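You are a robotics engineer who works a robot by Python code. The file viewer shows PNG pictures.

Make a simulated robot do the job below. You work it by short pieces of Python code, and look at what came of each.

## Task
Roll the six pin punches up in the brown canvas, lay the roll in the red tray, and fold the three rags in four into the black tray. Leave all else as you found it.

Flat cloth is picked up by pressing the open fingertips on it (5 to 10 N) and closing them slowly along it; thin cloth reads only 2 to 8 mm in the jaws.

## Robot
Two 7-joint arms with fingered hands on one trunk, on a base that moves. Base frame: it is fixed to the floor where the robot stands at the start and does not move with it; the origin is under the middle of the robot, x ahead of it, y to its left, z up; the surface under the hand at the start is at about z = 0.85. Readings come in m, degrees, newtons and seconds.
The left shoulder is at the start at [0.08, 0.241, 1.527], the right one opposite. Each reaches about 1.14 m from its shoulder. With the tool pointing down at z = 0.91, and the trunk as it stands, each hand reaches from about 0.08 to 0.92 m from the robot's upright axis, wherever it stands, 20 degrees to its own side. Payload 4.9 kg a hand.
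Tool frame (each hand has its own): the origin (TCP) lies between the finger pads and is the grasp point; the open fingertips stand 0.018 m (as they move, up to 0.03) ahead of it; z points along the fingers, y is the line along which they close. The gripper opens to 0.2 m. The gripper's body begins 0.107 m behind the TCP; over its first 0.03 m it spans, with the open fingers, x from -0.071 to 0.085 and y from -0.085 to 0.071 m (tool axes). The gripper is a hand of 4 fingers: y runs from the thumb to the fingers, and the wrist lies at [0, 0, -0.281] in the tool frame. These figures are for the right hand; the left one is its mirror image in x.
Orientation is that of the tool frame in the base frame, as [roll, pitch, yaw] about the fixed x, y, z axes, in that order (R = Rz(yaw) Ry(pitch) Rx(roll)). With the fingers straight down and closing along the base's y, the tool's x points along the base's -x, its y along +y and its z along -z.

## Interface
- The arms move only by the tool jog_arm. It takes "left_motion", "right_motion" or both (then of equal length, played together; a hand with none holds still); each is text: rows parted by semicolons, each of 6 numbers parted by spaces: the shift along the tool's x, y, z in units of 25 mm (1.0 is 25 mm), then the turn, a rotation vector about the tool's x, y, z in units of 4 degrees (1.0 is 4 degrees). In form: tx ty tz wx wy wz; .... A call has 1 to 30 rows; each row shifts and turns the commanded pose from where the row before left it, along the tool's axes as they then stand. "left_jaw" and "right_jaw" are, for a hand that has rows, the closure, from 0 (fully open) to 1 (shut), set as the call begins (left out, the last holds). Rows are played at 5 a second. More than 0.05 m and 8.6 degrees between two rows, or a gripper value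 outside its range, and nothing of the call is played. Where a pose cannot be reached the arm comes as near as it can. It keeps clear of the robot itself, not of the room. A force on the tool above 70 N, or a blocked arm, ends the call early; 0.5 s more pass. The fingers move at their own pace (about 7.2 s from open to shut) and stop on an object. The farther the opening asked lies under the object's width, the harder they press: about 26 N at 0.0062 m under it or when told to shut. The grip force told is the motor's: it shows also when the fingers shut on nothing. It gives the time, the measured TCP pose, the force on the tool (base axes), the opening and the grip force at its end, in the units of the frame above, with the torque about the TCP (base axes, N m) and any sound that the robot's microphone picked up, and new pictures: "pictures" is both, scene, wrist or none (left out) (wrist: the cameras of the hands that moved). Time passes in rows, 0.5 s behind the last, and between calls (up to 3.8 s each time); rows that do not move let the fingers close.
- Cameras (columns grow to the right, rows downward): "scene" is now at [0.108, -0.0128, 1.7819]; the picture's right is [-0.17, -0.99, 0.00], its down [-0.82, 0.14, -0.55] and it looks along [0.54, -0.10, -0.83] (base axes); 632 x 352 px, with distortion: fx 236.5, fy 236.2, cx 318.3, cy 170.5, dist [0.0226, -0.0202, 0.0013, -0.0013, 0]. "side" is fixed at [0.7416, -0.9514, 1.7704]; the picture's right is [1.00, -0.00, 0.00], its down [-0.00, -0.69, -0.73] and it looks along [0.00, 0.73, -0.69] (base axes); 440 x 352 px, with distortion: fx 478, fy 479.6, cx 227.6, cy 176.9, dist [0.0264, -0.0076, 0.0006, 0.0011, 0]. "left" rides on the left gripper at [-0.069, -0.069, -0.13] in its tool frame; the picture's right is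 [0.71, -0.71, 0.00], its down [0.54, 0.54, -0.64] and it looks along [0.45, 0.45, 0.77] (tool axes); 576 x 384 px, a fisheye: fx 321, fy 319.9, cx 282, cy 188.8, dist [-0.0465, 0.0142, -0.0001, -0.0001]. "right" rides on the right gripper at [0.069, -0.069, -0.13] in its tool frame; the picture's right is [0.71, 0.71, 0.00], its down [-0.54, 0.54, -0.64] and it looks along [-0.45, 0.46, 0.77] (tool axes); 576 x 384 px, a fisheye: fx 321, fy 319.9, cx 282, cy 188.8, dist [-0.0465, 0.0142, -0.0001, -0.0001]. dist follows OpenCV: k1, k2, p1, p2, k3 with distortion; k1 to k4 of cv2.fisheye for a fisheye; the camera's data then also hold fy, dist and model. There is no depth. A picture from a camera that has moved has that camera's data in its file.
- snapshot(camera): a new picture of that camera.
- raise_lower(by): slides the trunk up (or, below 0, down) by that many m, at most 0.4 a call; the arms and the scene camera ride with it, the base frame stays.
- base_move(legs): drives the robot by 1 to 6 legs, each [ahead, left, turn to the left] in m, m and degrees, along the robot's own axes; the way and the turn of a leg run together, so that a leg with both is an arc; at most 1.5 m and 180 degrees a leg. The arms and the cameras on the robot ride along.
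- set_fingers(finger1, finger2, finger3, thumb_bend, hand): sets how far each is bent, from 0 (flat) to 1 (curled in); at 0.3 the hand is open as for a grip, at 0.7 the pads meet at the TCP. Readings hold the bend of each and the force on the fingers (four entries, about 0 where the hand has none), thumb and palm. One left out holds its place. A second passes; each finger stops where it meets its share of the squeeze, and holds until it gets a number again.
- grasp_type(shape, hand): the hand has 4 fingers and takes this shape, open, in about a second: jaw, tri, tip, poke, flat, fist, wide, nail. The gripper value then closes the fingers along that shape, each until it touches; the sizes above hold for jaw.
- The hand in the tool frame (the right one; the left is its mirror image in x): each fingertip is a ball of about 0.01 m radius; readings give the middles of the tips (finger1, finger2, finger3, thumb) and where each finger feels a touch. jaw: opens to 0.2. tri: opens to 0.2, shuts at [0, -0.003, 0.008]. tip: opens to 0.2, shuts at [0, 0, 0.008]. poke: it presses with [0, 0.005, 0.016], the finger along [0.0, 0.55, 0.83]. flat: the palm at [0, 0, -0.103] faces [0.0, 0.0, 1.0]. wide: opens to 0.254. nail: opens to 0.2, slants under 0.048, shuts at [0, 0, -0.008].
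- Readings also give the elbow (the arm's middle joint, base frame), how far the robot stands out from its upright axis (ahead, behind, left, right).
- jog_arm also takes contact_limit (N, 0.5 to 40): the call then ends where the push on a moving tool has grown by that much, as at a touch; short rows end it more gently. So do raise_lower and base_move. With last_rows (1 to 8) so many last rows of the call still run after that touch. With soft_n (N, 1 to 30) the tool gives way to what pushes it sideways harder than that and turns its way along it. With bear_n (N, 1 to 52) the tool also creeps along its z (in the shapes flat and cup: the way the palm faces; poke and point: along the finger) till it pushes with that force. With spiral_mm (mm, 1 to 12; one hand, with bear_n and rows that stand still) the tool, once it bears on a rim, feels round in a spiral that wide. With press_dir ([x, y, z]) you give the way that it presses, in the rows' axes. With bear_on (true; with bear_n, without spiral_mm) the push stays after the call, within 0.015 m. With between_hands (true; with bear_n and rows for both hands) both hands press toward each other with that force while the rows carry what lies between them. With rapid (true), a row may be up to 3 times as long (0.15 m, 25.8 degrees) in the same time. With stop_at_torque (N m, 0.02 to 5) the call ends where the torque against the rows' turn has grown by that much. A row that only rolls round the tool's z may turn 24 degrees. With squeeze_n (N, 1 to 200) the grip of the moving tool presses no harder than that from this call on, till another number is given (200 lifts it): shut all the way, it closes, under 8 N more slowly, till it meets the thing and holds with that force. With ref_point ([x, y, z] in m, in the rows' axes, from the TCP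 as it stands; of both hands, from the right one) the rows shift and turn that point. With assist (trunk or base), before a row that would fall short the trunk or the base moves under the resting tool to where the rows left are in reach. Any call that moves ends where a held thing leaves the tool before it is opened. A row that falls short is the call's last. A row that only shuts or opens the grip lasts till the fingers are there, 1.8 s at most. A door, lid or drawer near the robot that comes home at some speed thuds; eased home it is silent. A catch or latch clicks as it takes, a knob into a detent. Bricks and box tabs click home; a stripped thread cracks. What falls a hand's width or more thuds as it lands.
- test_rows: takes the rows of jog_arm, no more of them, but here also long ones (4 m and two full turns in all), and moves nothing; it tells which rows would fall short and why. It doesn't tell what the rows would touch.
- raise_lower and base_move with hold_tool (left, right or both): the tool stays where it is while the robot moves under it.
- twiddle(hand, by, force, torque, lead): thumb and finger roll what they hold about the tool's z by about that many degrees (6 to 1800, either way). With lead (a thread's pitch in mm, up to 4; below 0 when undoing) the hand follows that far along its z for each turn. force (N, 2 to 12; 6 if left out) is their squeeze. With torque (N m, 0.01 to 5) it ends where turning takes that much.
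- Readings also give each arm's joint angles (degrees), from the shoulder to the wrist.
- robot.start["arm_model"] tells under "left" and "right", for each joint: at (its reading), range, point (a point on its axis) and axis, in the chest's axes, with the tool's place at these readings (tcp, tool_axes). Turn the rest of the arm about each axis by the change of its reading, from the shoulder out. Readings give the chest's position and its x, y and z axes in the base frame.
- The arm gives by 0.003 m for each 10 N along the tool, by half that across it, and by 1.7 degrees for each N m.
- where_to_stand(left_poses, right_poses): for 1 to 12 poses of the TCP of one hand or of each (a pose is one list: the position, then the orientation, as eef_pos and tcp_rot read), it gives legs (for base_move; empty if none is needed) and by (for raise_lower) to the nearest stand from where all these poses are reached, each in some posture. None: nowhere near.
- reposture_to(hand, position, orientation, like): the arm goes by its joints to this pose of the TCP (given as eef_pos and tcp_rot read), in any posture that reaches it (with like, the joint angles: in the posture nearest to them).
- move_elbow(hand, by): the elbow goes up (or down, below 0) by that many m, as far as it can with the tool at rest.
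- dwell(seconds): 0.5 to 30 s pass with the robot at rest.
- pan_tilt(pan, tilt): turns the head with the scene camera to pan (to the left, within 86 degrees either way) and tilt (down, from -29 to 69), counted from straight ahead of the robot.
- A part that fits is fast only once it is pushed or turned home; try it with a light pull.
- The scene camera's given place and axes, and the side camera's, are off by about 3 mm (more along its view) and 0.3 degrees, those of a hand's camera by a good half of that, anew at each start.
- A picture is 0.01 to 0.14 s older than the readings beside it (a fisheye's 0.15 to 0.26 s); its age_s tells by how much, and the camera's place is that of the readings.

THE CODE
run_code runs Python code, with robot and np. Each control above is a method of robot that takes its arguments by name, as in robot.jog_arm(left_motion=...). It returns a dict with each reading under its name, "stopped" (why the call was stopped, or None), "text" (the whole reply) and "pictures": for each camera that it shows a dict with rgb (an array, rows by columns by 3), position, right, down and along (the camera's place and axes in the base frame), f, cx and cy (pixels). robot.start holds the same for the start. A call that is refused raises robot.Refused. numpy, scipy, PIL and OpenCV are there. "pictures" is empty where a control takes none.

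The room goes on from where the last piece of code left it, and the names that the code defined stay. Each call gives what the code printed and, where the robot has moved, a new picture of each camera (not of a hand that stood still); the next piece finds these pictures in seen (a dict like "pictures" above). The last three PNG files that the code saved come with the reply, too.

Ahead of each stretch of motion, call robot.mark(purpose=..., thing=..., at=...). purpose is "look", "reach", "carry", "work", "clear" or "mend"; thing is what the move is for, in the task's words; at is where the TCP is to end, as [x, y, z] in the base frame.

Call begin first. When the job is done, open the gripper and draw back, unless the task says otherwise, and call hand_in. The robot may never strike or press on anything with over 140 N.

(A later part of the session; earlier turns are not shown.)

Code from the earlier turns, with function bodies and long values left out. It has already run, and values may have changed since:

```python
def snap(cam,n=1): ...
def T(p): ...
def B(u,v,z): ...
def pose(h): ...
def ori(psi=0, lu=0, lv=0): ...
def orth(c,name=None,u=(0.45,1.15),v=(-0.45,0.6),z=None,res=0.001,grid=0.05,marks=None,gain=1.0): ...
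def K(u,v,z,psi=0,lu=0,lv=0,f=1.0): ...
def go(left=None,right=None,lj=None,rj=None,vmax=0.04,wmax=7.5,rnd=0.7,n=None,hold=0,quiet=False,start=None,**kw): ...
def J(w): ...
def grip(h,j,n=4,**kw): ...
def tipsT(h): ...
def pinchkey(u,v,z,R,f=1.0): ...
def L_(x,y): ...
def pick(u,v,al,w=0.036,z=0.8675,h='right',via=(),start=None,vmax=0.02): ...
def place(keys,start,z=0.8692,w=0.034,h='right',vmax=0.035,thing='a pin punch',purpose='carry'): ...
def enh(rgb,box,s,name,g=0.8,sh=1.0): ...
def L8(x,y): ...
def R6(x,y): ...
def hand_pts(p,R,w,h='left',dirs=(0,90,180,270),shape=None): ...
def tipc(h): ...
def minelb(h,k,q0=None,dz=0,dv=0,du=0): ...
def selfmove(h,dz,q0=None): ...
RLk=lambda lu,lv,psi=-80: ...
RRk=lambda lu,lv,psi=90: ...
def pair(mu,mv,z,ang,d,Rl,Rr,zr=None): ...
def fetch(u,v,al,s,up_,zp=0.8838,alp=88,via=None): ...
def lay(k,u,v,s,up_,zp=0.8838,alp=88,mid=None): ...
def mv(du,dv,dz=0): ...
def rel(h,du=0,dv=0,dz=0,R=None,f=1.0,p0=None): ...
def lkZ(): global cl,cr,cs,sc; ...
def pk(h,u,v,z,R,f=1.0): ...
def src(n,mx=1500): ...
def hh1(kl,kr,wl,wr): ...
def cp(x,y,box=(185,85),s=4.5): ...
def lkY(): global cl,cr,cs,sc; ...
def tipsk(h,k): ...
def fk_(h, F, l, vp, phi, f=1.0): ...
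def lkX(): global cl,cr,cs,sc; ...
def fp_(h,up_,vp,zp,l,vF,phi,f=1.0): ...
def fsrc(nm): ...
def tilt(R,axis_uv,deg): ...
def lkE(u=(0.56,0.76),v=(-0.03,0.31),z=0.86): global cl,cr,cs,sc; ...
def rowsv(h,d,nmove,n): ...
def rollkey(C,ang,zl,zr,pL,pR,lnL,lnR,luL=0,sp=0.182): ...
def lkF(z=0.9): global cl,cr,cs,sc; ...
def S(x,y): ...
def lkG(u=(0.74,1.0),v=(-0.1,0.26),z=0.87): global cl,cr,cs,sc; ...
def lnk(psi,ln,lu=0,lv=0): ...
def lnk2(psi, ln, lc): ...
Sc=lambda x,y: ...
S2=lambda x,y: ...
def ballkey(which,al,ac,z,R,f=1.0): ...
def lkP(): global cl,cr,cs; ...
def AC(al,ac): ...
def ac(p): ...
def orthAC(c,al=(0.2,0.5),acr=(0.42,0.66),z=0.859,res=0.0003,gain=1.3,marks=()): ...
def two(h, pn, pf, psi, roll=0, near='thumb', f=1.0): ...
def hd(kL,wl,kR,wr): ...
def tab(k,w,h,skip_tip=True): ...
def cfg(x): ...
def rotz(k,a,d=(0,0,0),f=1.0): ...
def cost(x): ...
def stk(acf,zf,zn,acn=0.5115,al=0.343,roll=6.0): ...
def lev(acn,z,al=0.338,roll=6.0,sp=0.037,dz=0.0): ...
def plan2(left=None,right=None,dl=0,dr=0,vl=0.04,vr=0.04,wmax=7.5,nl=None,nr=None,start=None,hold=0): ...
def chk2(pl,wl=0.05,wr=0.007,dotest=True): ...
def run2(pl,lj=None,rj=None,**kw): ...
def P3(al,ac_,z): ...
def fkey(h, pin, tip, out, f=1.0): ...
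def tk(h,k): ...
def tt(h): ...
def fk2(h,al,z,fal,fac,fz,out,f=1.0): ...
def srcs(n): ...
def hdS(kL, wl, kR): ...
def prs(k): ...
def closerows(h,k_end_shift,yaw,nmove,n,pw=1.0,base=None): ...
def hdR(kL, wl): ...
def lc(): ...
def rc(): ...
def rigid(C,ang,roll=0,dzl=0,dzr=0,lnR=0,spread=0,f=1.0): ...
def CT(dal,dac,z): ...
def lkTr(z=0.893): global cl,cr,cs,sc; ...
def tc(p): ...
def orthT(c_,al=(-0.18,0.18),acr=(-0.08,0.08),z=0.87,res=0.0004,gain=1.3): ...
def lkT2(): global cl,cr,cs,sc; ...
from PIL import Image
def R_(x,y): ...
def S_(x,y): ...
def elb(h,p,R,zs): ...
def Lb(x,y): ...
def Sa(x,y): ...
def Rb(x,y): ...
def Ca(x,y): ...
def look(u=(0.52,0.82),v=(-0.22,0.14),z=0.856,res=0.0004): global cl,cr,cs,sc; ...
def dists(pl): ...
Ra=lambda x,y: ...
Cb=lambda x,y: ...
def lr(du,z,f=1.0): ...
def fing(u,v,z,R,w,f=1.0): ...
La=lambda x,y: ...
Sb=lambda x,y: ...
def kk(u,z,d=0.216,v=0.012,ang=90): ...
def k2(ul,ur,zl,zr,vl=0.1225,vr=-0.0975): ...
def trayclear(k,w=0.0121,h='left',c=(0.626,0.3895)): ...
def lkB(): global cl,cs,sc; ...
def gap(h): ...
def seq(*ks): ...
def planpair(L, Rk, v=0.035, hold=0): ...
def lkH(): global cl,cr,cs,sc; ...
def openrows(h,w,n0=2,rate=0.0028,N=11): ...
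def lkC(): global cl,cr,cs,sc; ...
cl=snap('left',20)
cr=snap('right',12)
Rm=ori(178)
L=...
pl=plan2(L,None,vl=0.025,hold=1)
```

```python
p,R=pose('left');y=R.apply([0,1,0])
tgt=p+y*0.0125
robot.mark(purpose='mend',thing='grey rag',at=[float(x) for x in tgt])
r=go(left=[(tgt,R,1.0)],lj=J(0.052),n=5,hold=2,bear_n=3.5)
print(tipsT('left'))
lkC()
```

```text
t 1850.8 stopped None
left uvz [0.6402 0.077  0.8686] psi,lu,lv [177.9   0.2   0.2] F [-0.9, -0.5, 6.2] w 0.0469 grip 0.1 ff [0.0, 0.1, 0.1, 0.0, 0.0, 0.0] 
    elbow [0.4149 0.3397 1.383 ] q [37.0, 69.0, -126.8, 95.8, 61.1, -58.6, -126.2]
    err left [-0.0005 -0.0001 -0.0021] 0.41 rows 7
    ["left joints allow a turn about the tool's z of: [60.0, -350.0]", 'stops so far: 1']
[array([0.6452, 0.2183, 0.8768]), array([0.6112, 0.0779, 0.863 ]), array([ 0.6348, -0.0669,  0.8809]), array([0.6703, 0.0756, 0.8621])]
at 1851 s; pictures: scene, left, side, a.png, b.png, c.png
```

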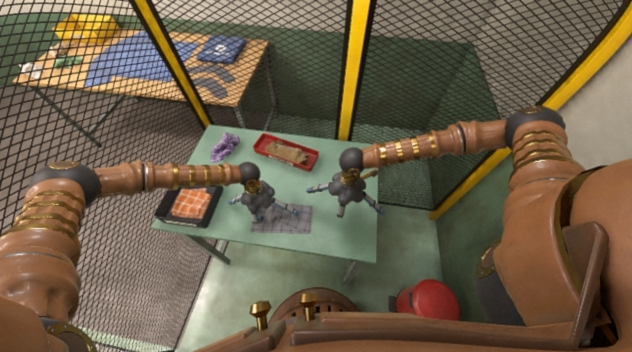

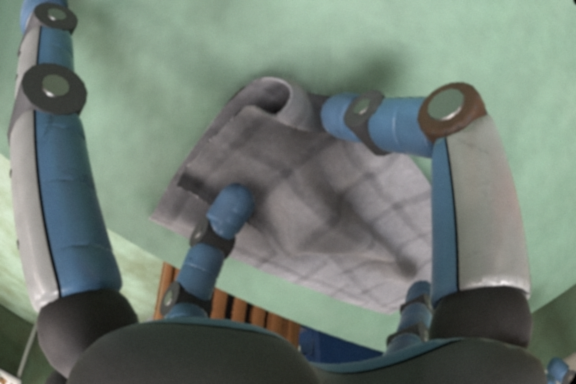

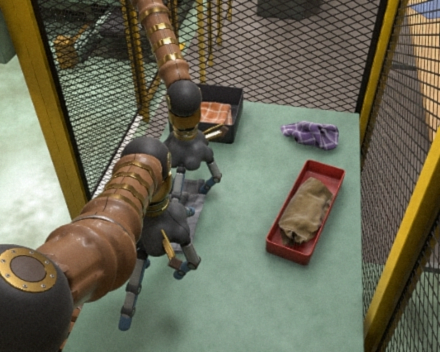

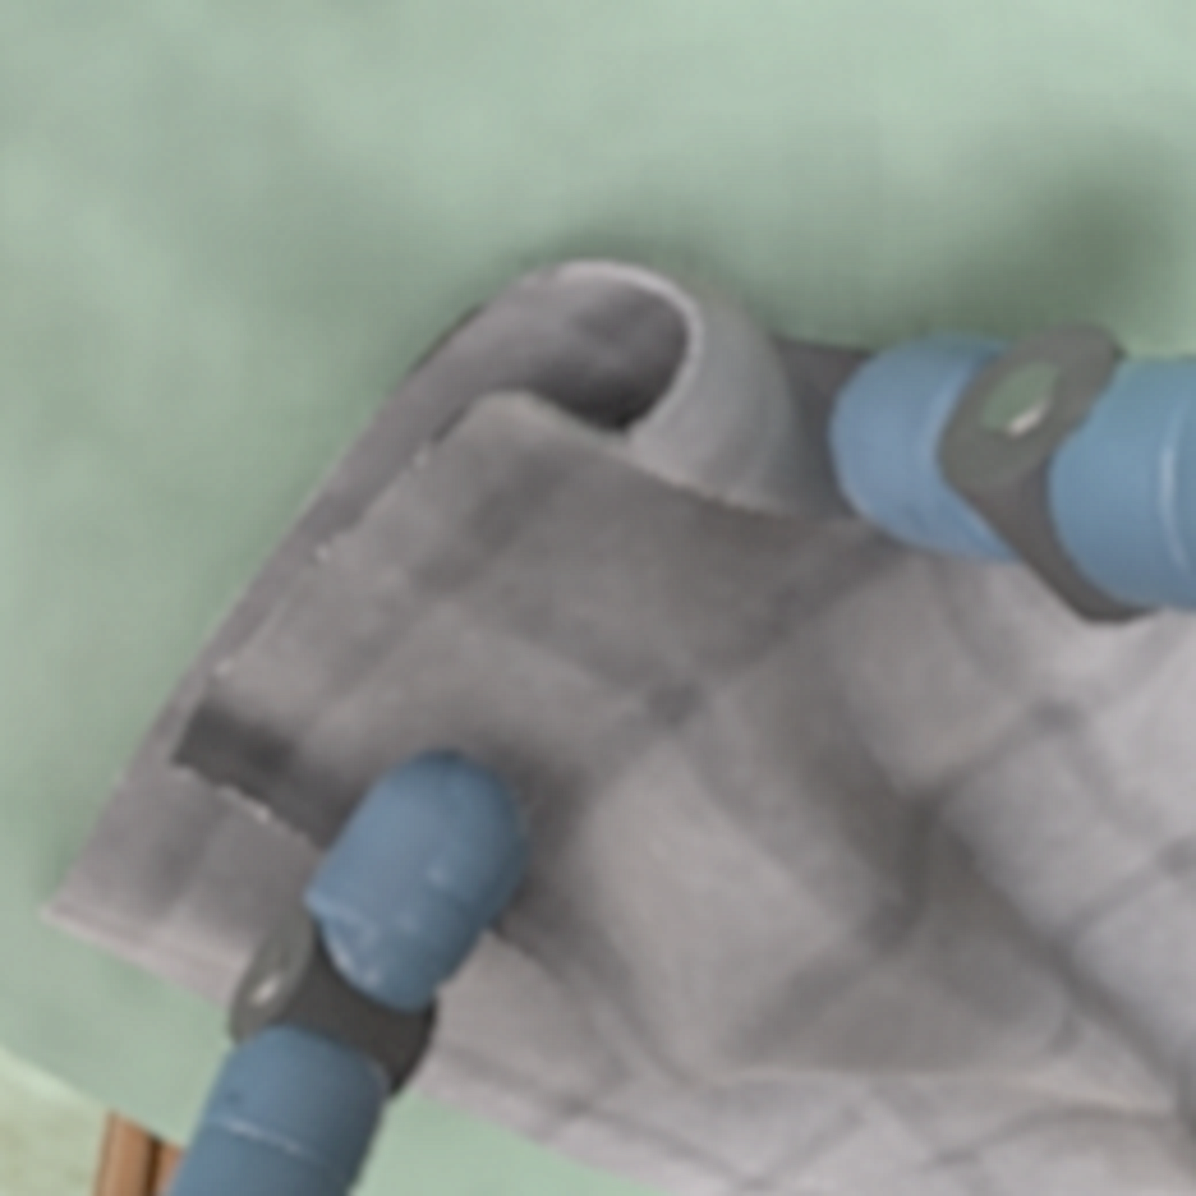

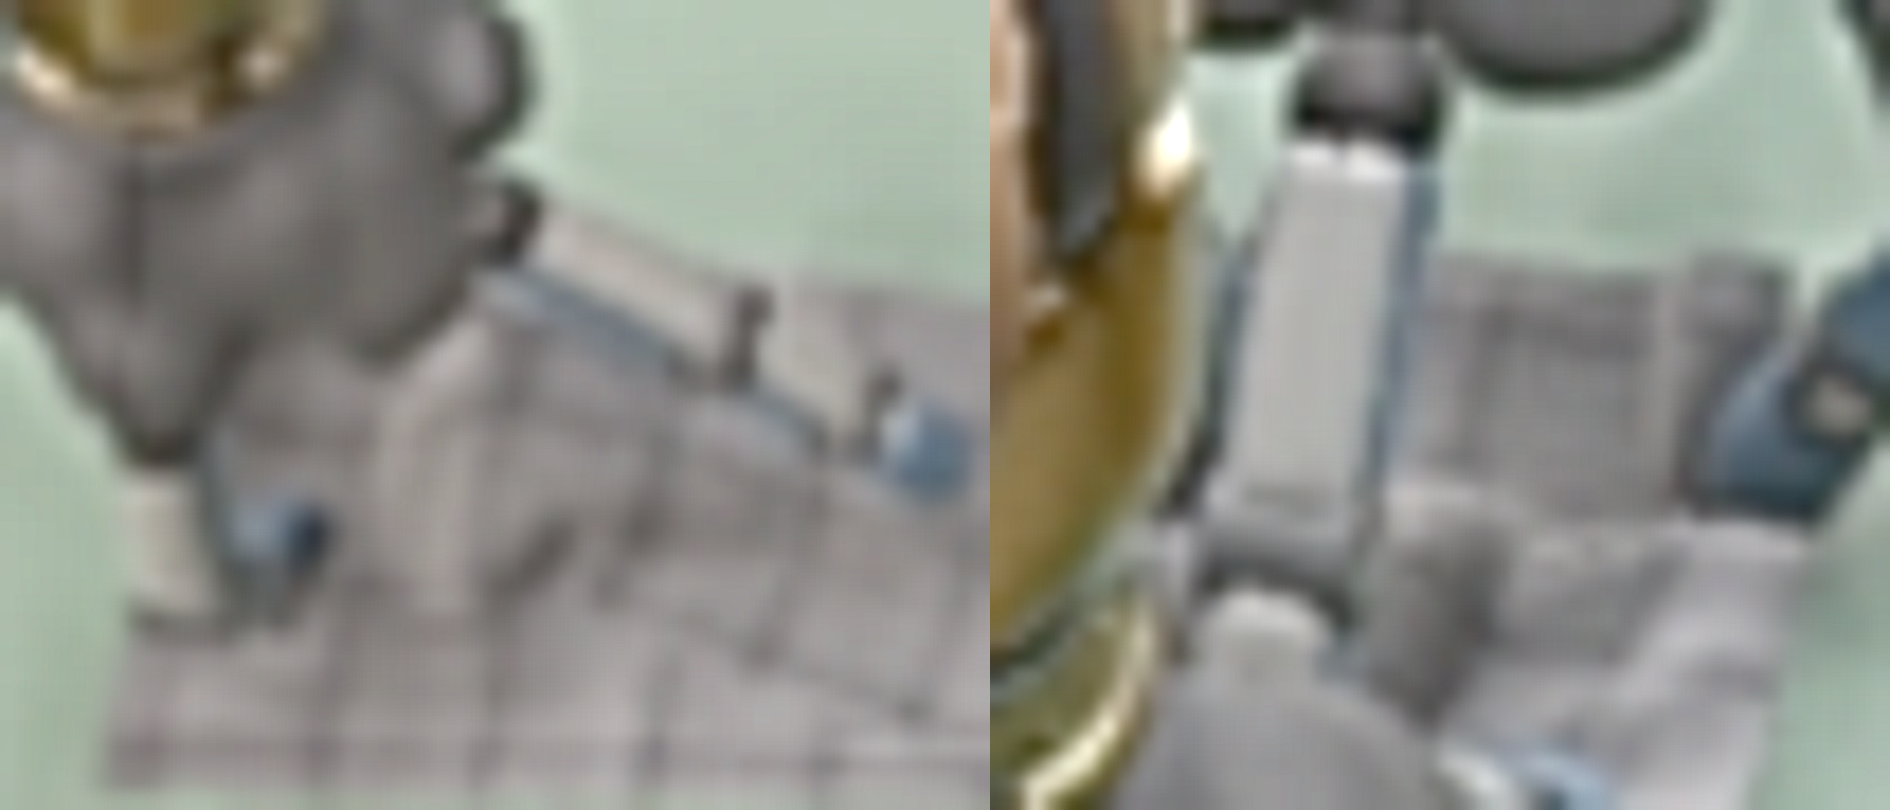

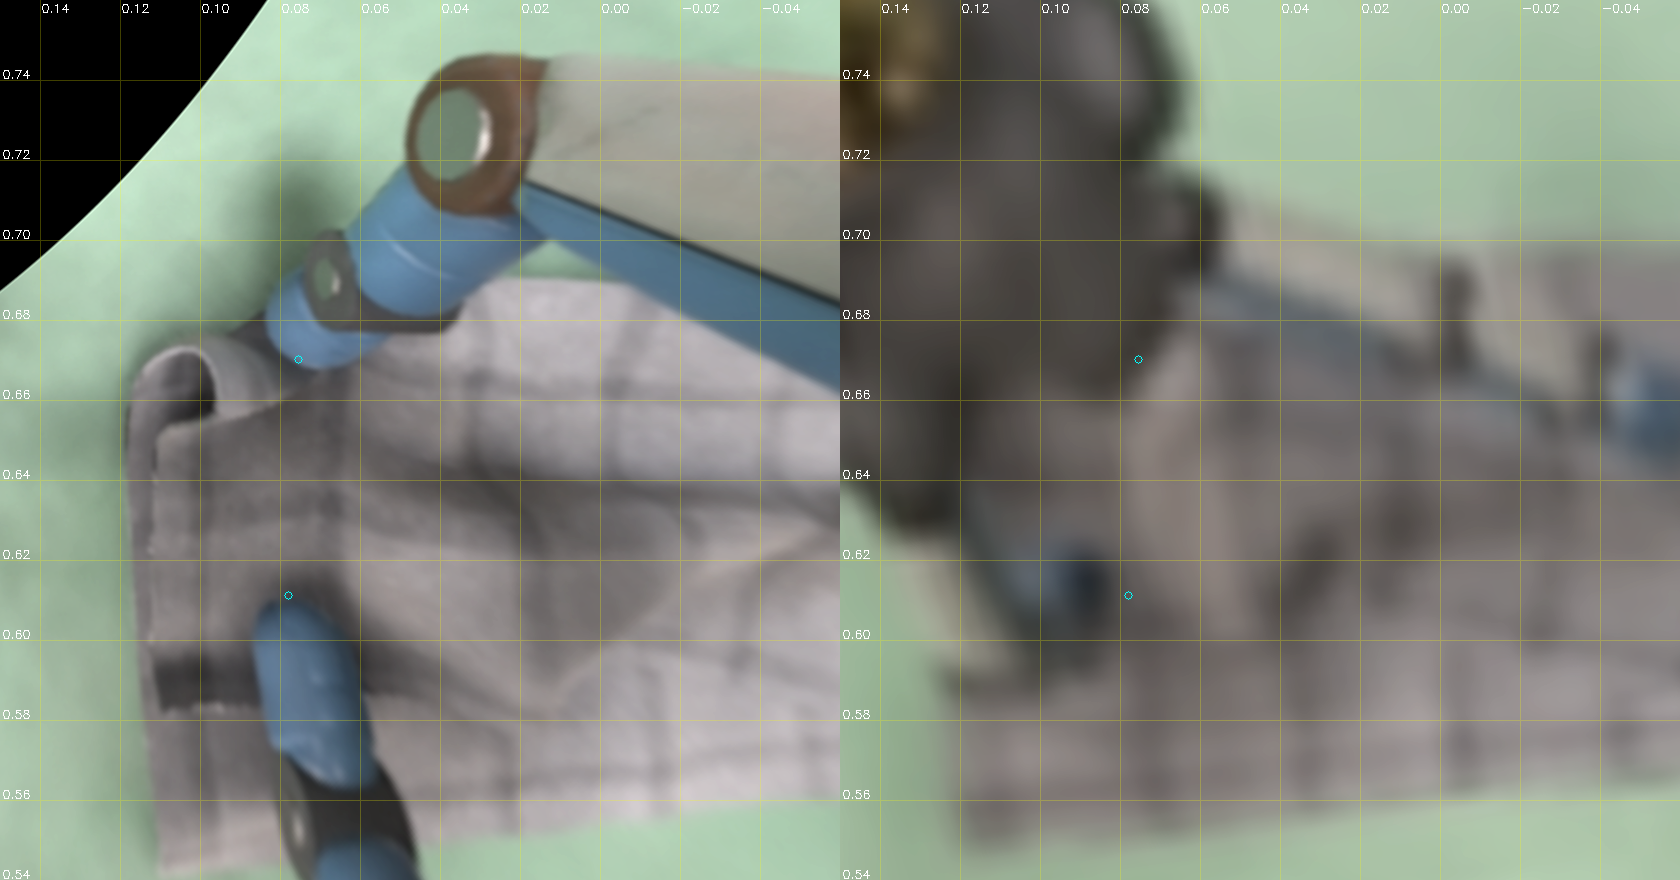

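```python
pL=T(pose('left')[0])
L=[K(pL[0],pL[1],0.89,178,f=0.6),K(0.635,0.04,0.92,176)]
pl=plan2(L,None,vl=0.02,hold=1)
chk2(pl,wl=0.052,wr=0.053,dotest=False)
robot.mark(purpose='mend',thing='grey rag',at=[float(x) for x in L[-1][0]])
r=run2(pl)
cl=snap('left',12);sc=snap('scene',24);cr=snap('right',12)
enh(cl['rgb'],(130,0,540,320),3.6,'a.png',g=0.7,sh=1.0)
Image.fromarray(np.hstack([orth(c,None,u=(0.52,0.74),v=(-0.16,0.15),z=0.855,res=0.00033,gain=1.2,grid=0.02) for c in (cl,cr)])).save('c.png')
Image.fromarray(orth(sc,None,u=(0.52,0.74),v=(-0.16,0.15),z=0.855,res=0.00033,gain=1.3,grid=0.02)).save('b.png')
```

```text
hand-hand [97, 91, 82, 71, 63, 60, 60]
left black,red,table,lf,bf [ 55.6 177.   11.1 331.6 395.9] [0 0 0 0 0]
   elbow v 0.337 0.343 q [  35.   72. -124.  102.   62.  -63. -123.]
t 1853.0 stopped None
left uvz [0.6353 0.0406 0.9181] psi,lu,lv [176.2  -0.2   0. ] F [0.0, -0.7, -1.1] w 0.0512 grip 0.0 ff [0.1, 0.1, 0.0, 0.0, 0.0, 0.0] 
    elbow [0.4279 0.341  1.404 ] q [35.8, 71.8, -124.3, 103.3, 60.9, -63.1, -121.6]
    err left [ 0.0003  0.0006 -0.0019] 0.28 rows 7
    ['stops so far: 1']
at 1853 s; pictures: scene, left, side, a.png, c.png, b.png
```

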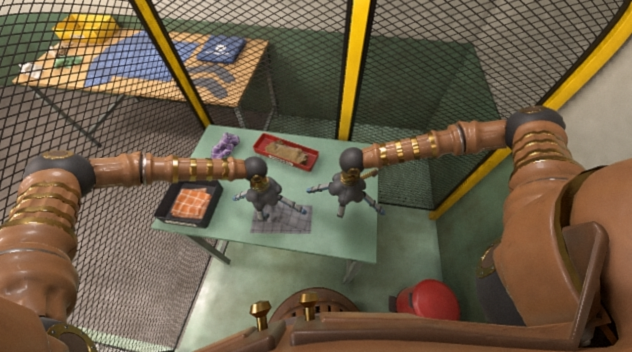

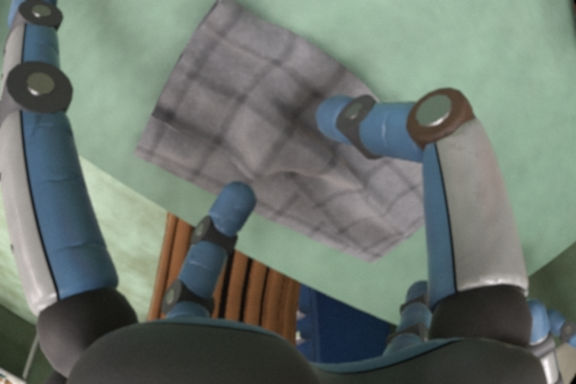

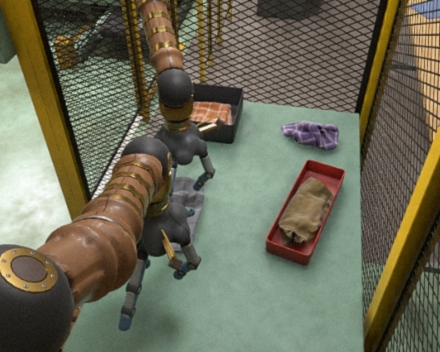

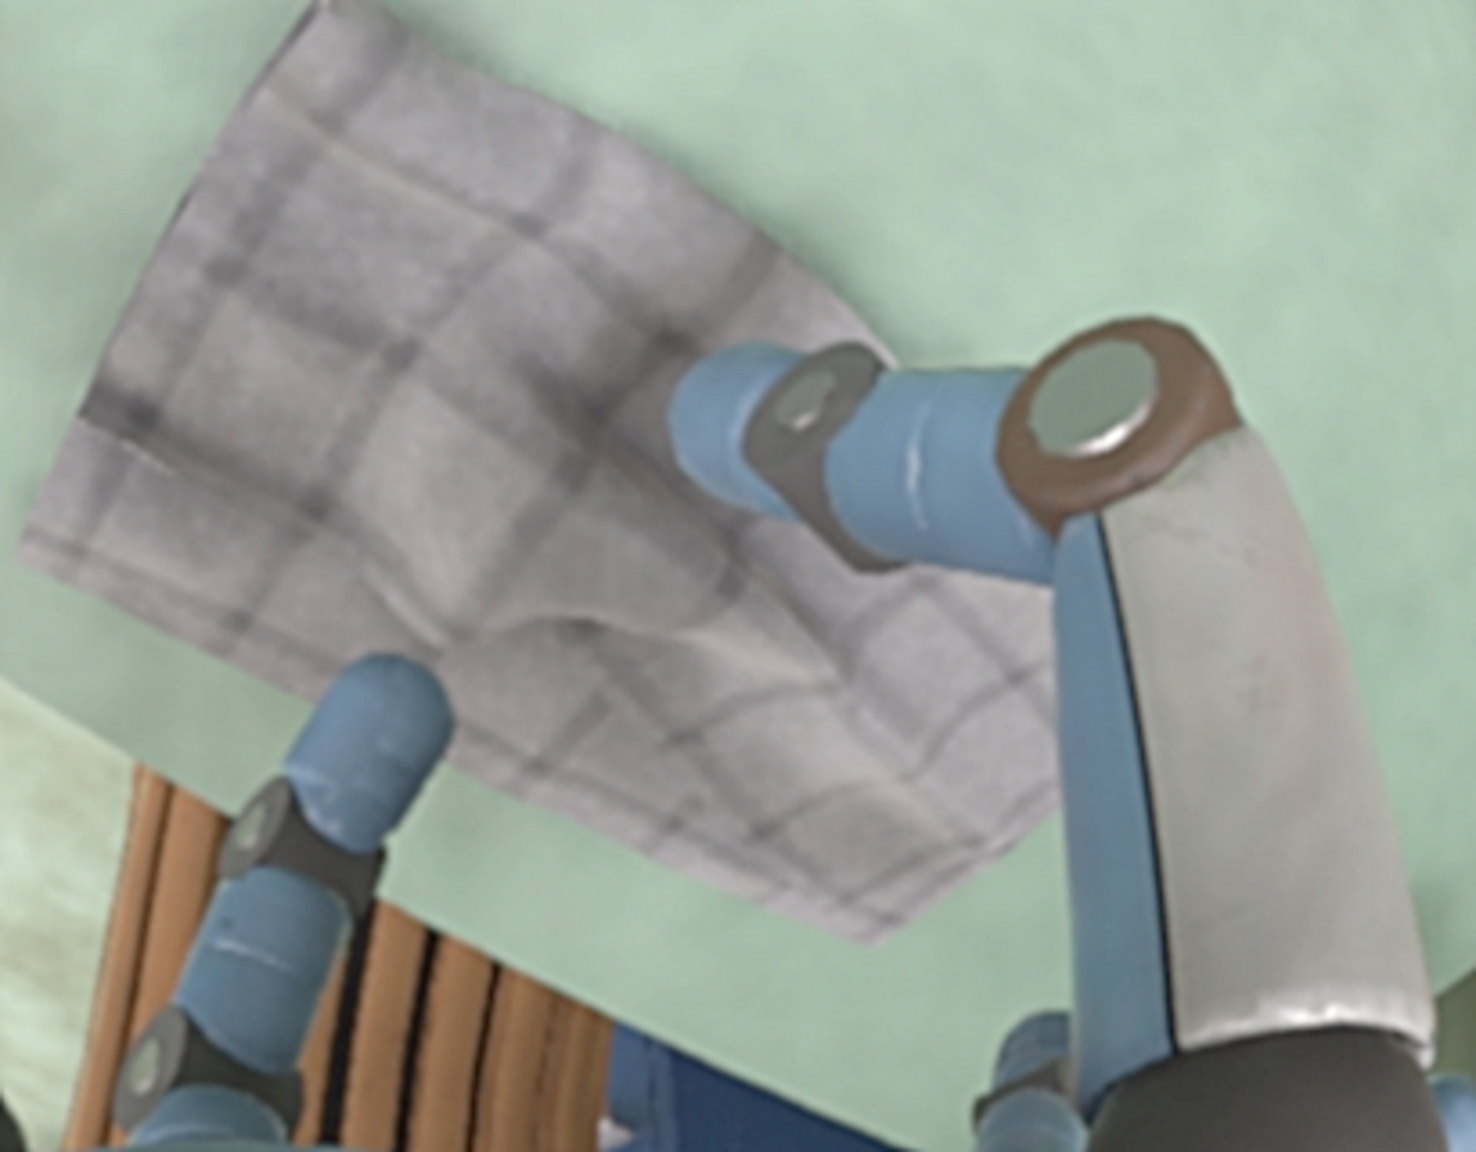

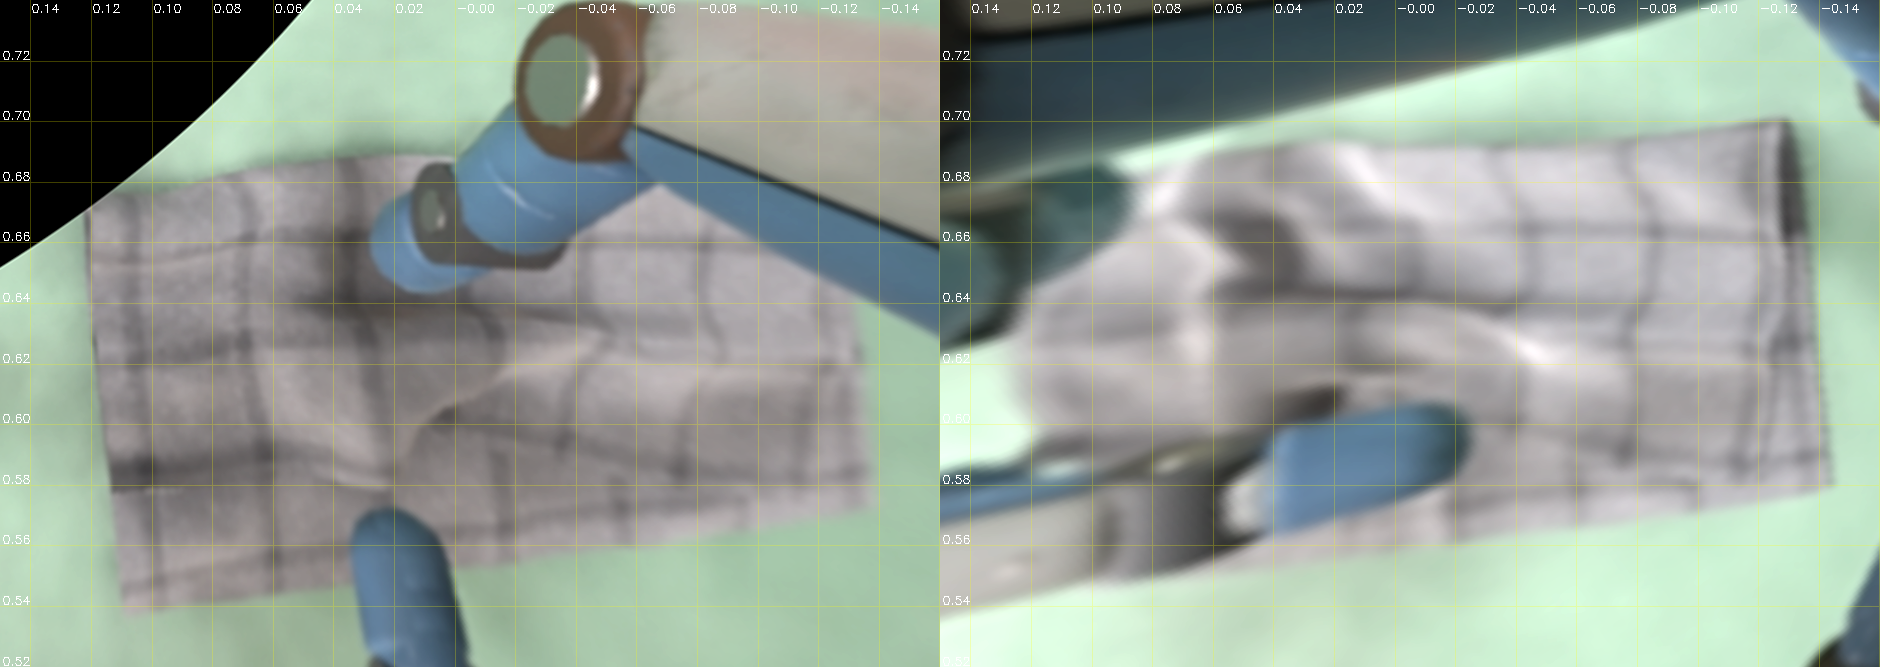

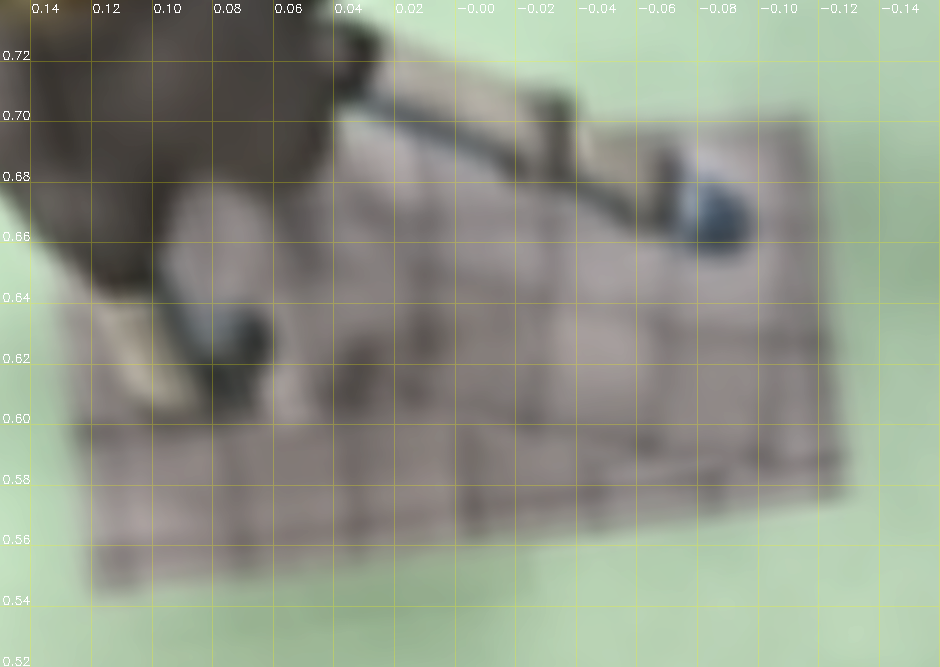

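```python
Rm=ori(258)
L=[K(0.615,0.03,0.915,225),pinchkey(0.604,0.026,0.893,Rm),pinchkey(0.604,0.026,0.866,Rm,0.4)]
pl=plan2(L,None,vl=0.025,hold=1)
chk2(pl,wl=0.052,wr=0.053,dotest=False)
robot.mark(purpose='mend',thing='grey rag',at=[float(x) for x in L[-1][0]])
r=run2(pl)
print(tipsT('left'))
def lkG(u=(0.50,0.72),v=(-0.16,0.15)):
    global cl,cr,sc
    cl=snap('left',12);sc=snap('scene',24);cr=snap('right',12)
    enh(cl['rgb'],(80,0,500,320),3.5,'a.png',g=0.7,sh=1.0)
    Image.fromarray(np.hstack([orth(c,None,u=u,v=v,z=0.855,res=0.00033,gain=1.2,grid=0.02,marks=tipsT('left')) for c in (cl,cr)])).save('c.png')
    Image.fromarray(orth(sc,None,u=u,v=v,z=0.855,res=0.00033,gain=1.3,grid=0.02)).save('b.png')
lkG()
```

```text
hand-hand [57, 48, 40, 34, 32, 34, 40, 50, 61, 74, 85, 95, 101, 104, 105, 104, 104]
left black,red,table,lf,bf [ 92.8 123.4  12.4 368.5 372.7] [ 0 14 15  0 15]
   elbow v 0.318 0.341 q [  46.   53. -117.  101.   47.  -76.  -50.]
t 1856.5 stopped None
left uvz [0.6032 0.0263 0.8732] psi,lu,lv [-102.4    0.4    0.2] F [-0.5, -2.2, -0.5] w 0.0512 grip 0.1 ff [0.1, 0.1, 0.0, 0.1, 0.0, 0.1] 
    elbow [0.3362 0.3203 1.283 ] q [46.4, 53.1, -117.8, 102.0, 46.9, -76.1, -50.0]
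    err left [-0.0008  0.0003 -0.0008] 0.58 rows 17
    ['stops so far: 1']
[array([0.4601, 0.0574, 0.8873]), array([ 0.5959, -0.0094,  0.8657]), array([ 0.7463, -0.0053,  0.8853]), array([0.6109, 0.0606, 0.8642])]
at 1857 s; pictures: scene, left, side, a.png, c.png, b.png
```

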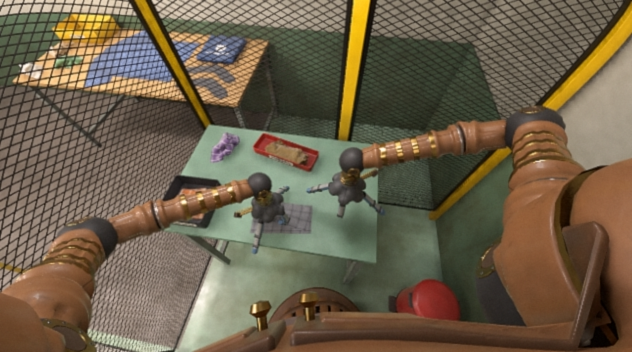

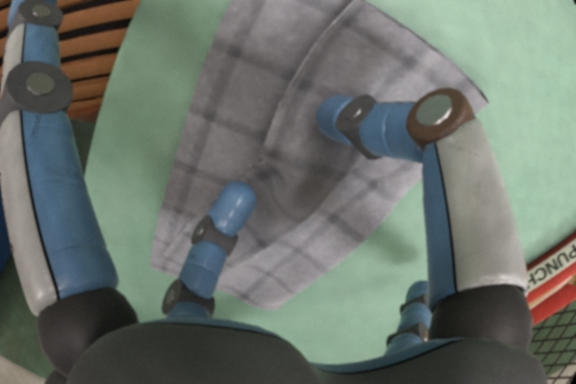

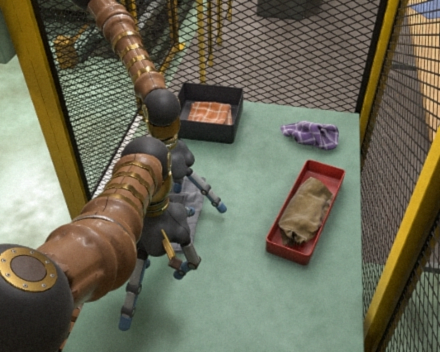

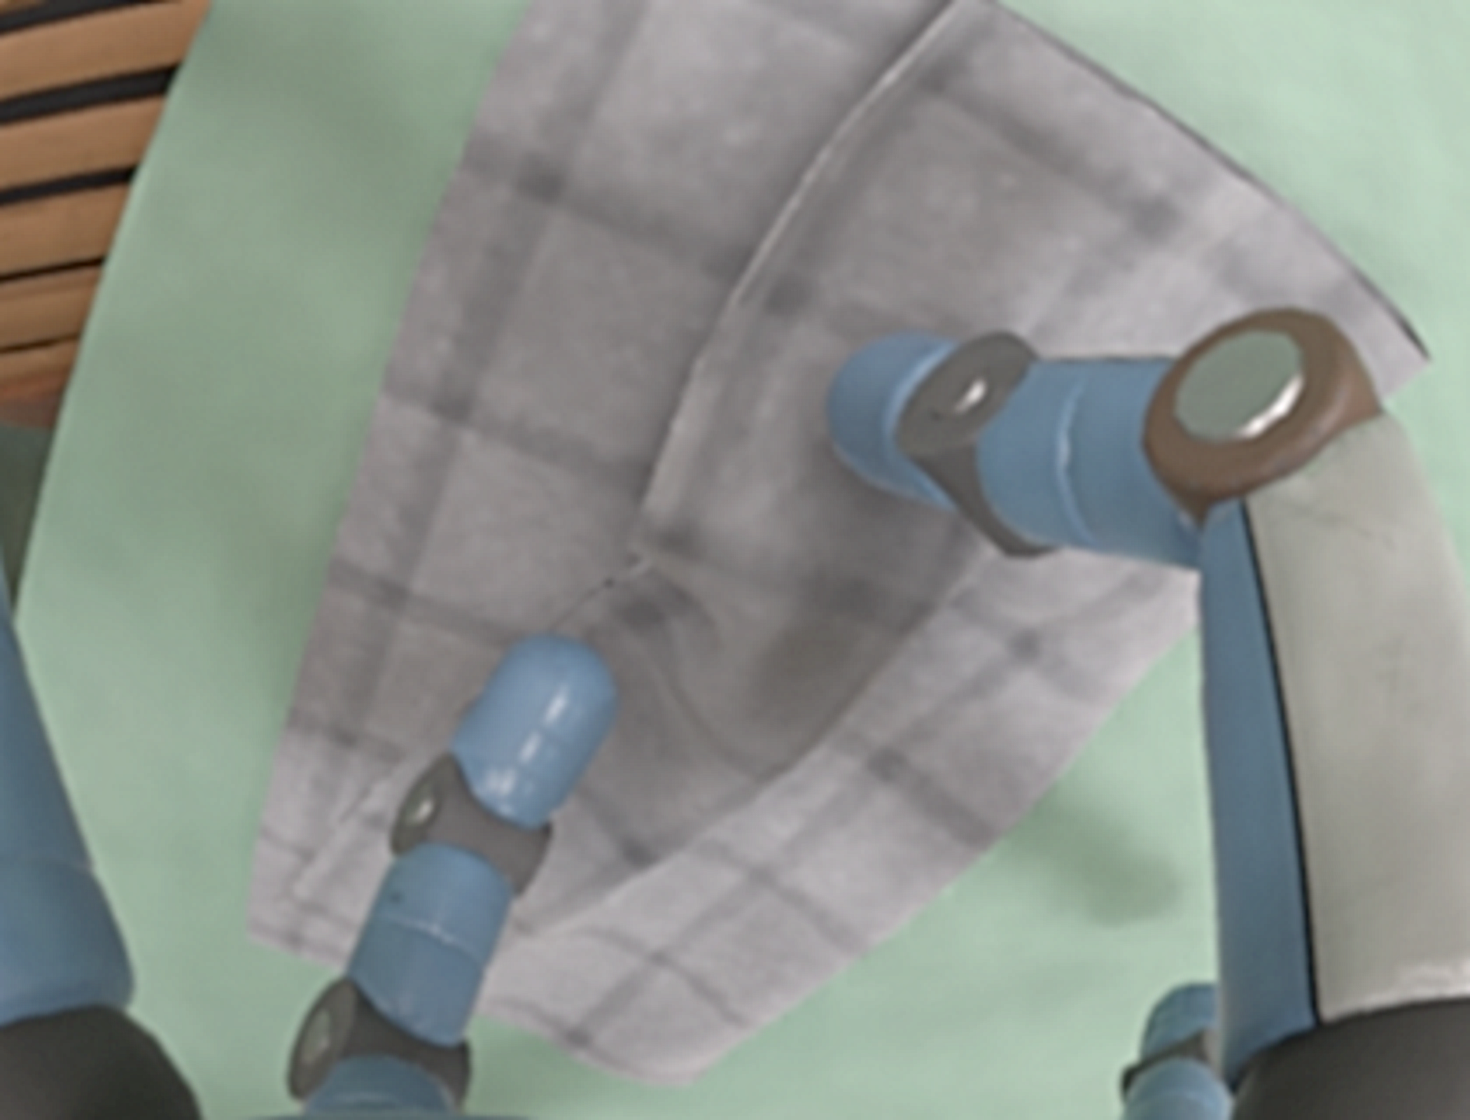

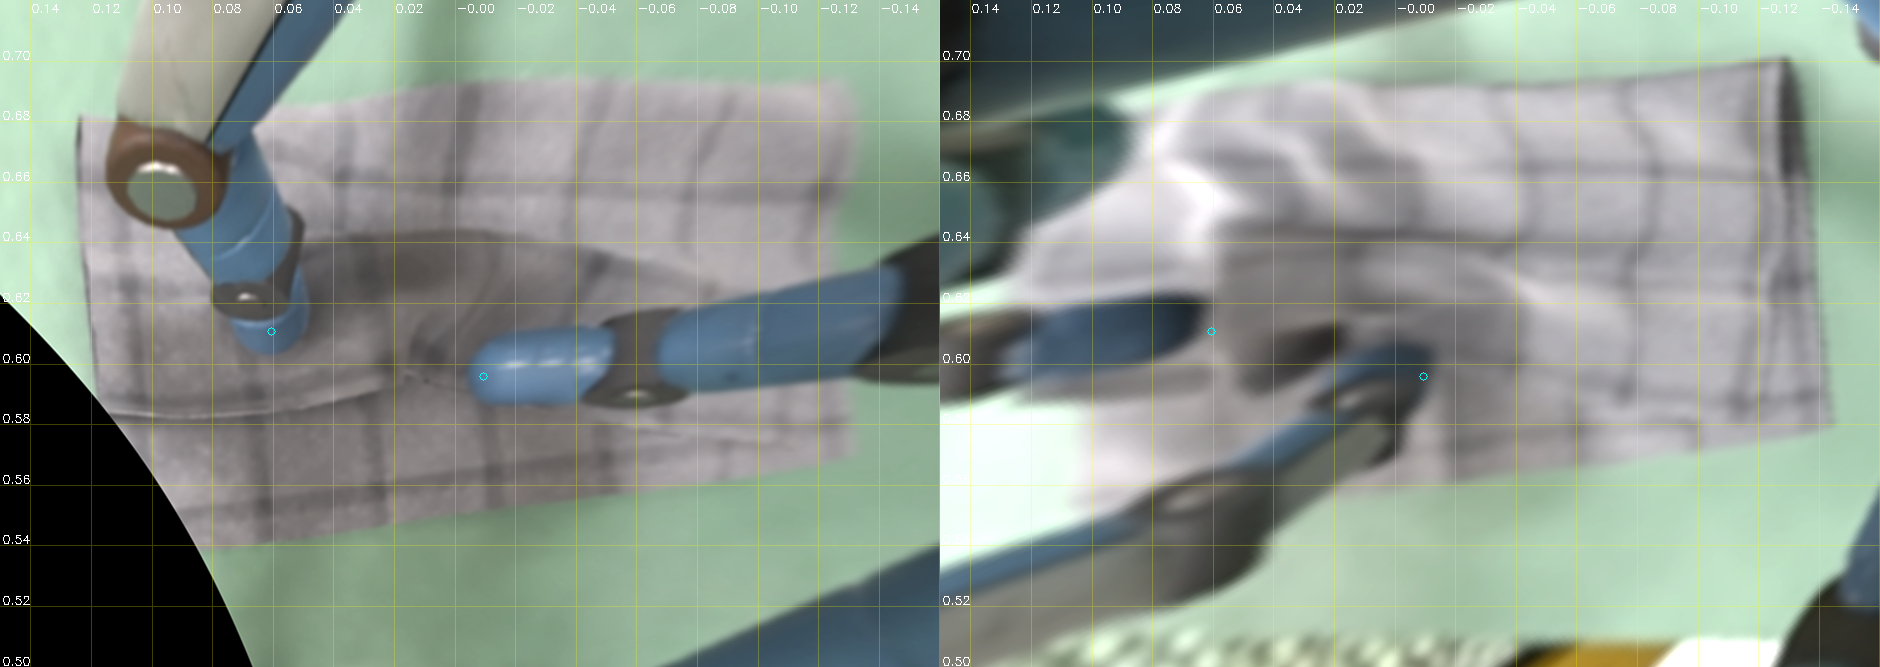

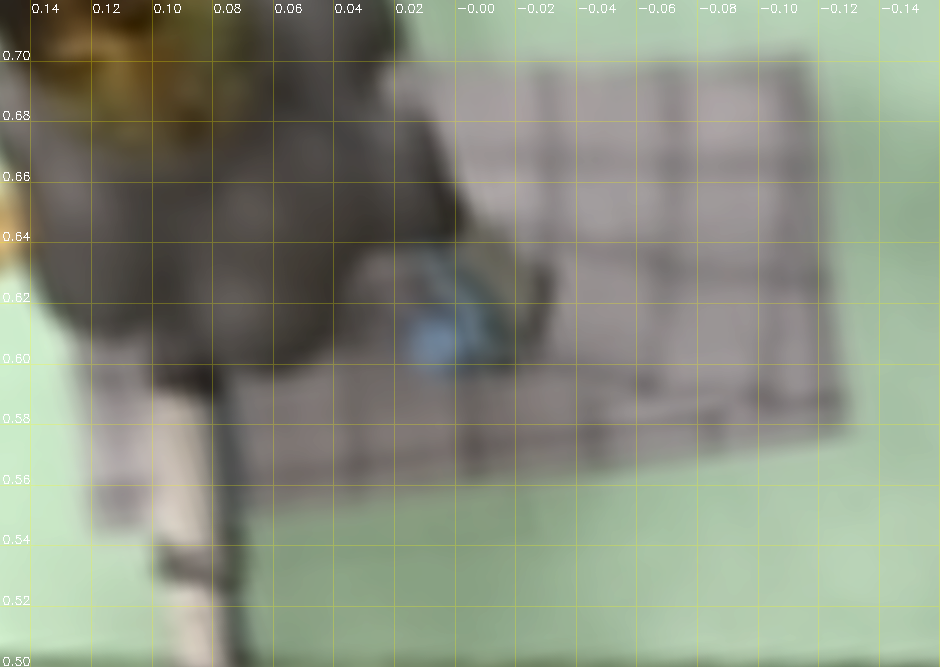

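```python
robot.mark(purpose='mend',thing='grey rag',at=[float(x) for x in B(0.57,0.026,0.88)])
r=grip('left',1.0,11)
print('gap',gap('left'),tipsT('left'))
lkG()
```

```text
t 1860.9 stopped None
left uvz [0.6036 0.0263 0.8745] psi,lu,lv [-102.4    0.3    0.3] F [-0.6, -0.5, 3.6] w 0.0 grip 26.2 ff [0.0, 0.0, 0.1, 0.0, 0.1, 0.0] 
    elbow [0.3362 0.3203 1.283 ] q [46.4, 53.1, -117.7, 102.1, 47.0, -76.1, -50.1]
   tips [[-0.115, -0.0002, 0.0067], [0.0, 0.0132, 0.0122], [0.1144, -0.0002, 0.0058], [-0.0005, -0.0051, 0.0114]]
gap 0.0183 [array([0.4913, 0.0511, 0.8682]), array([0.6007, 0.0133, 0.8624]), array([0.7154, 0.0019, 0.8683]), array([0.6042, 0.0313, 0.8631])]
at 1861 s; pictures: scene, left, side, a.png, c.png, b.png
```

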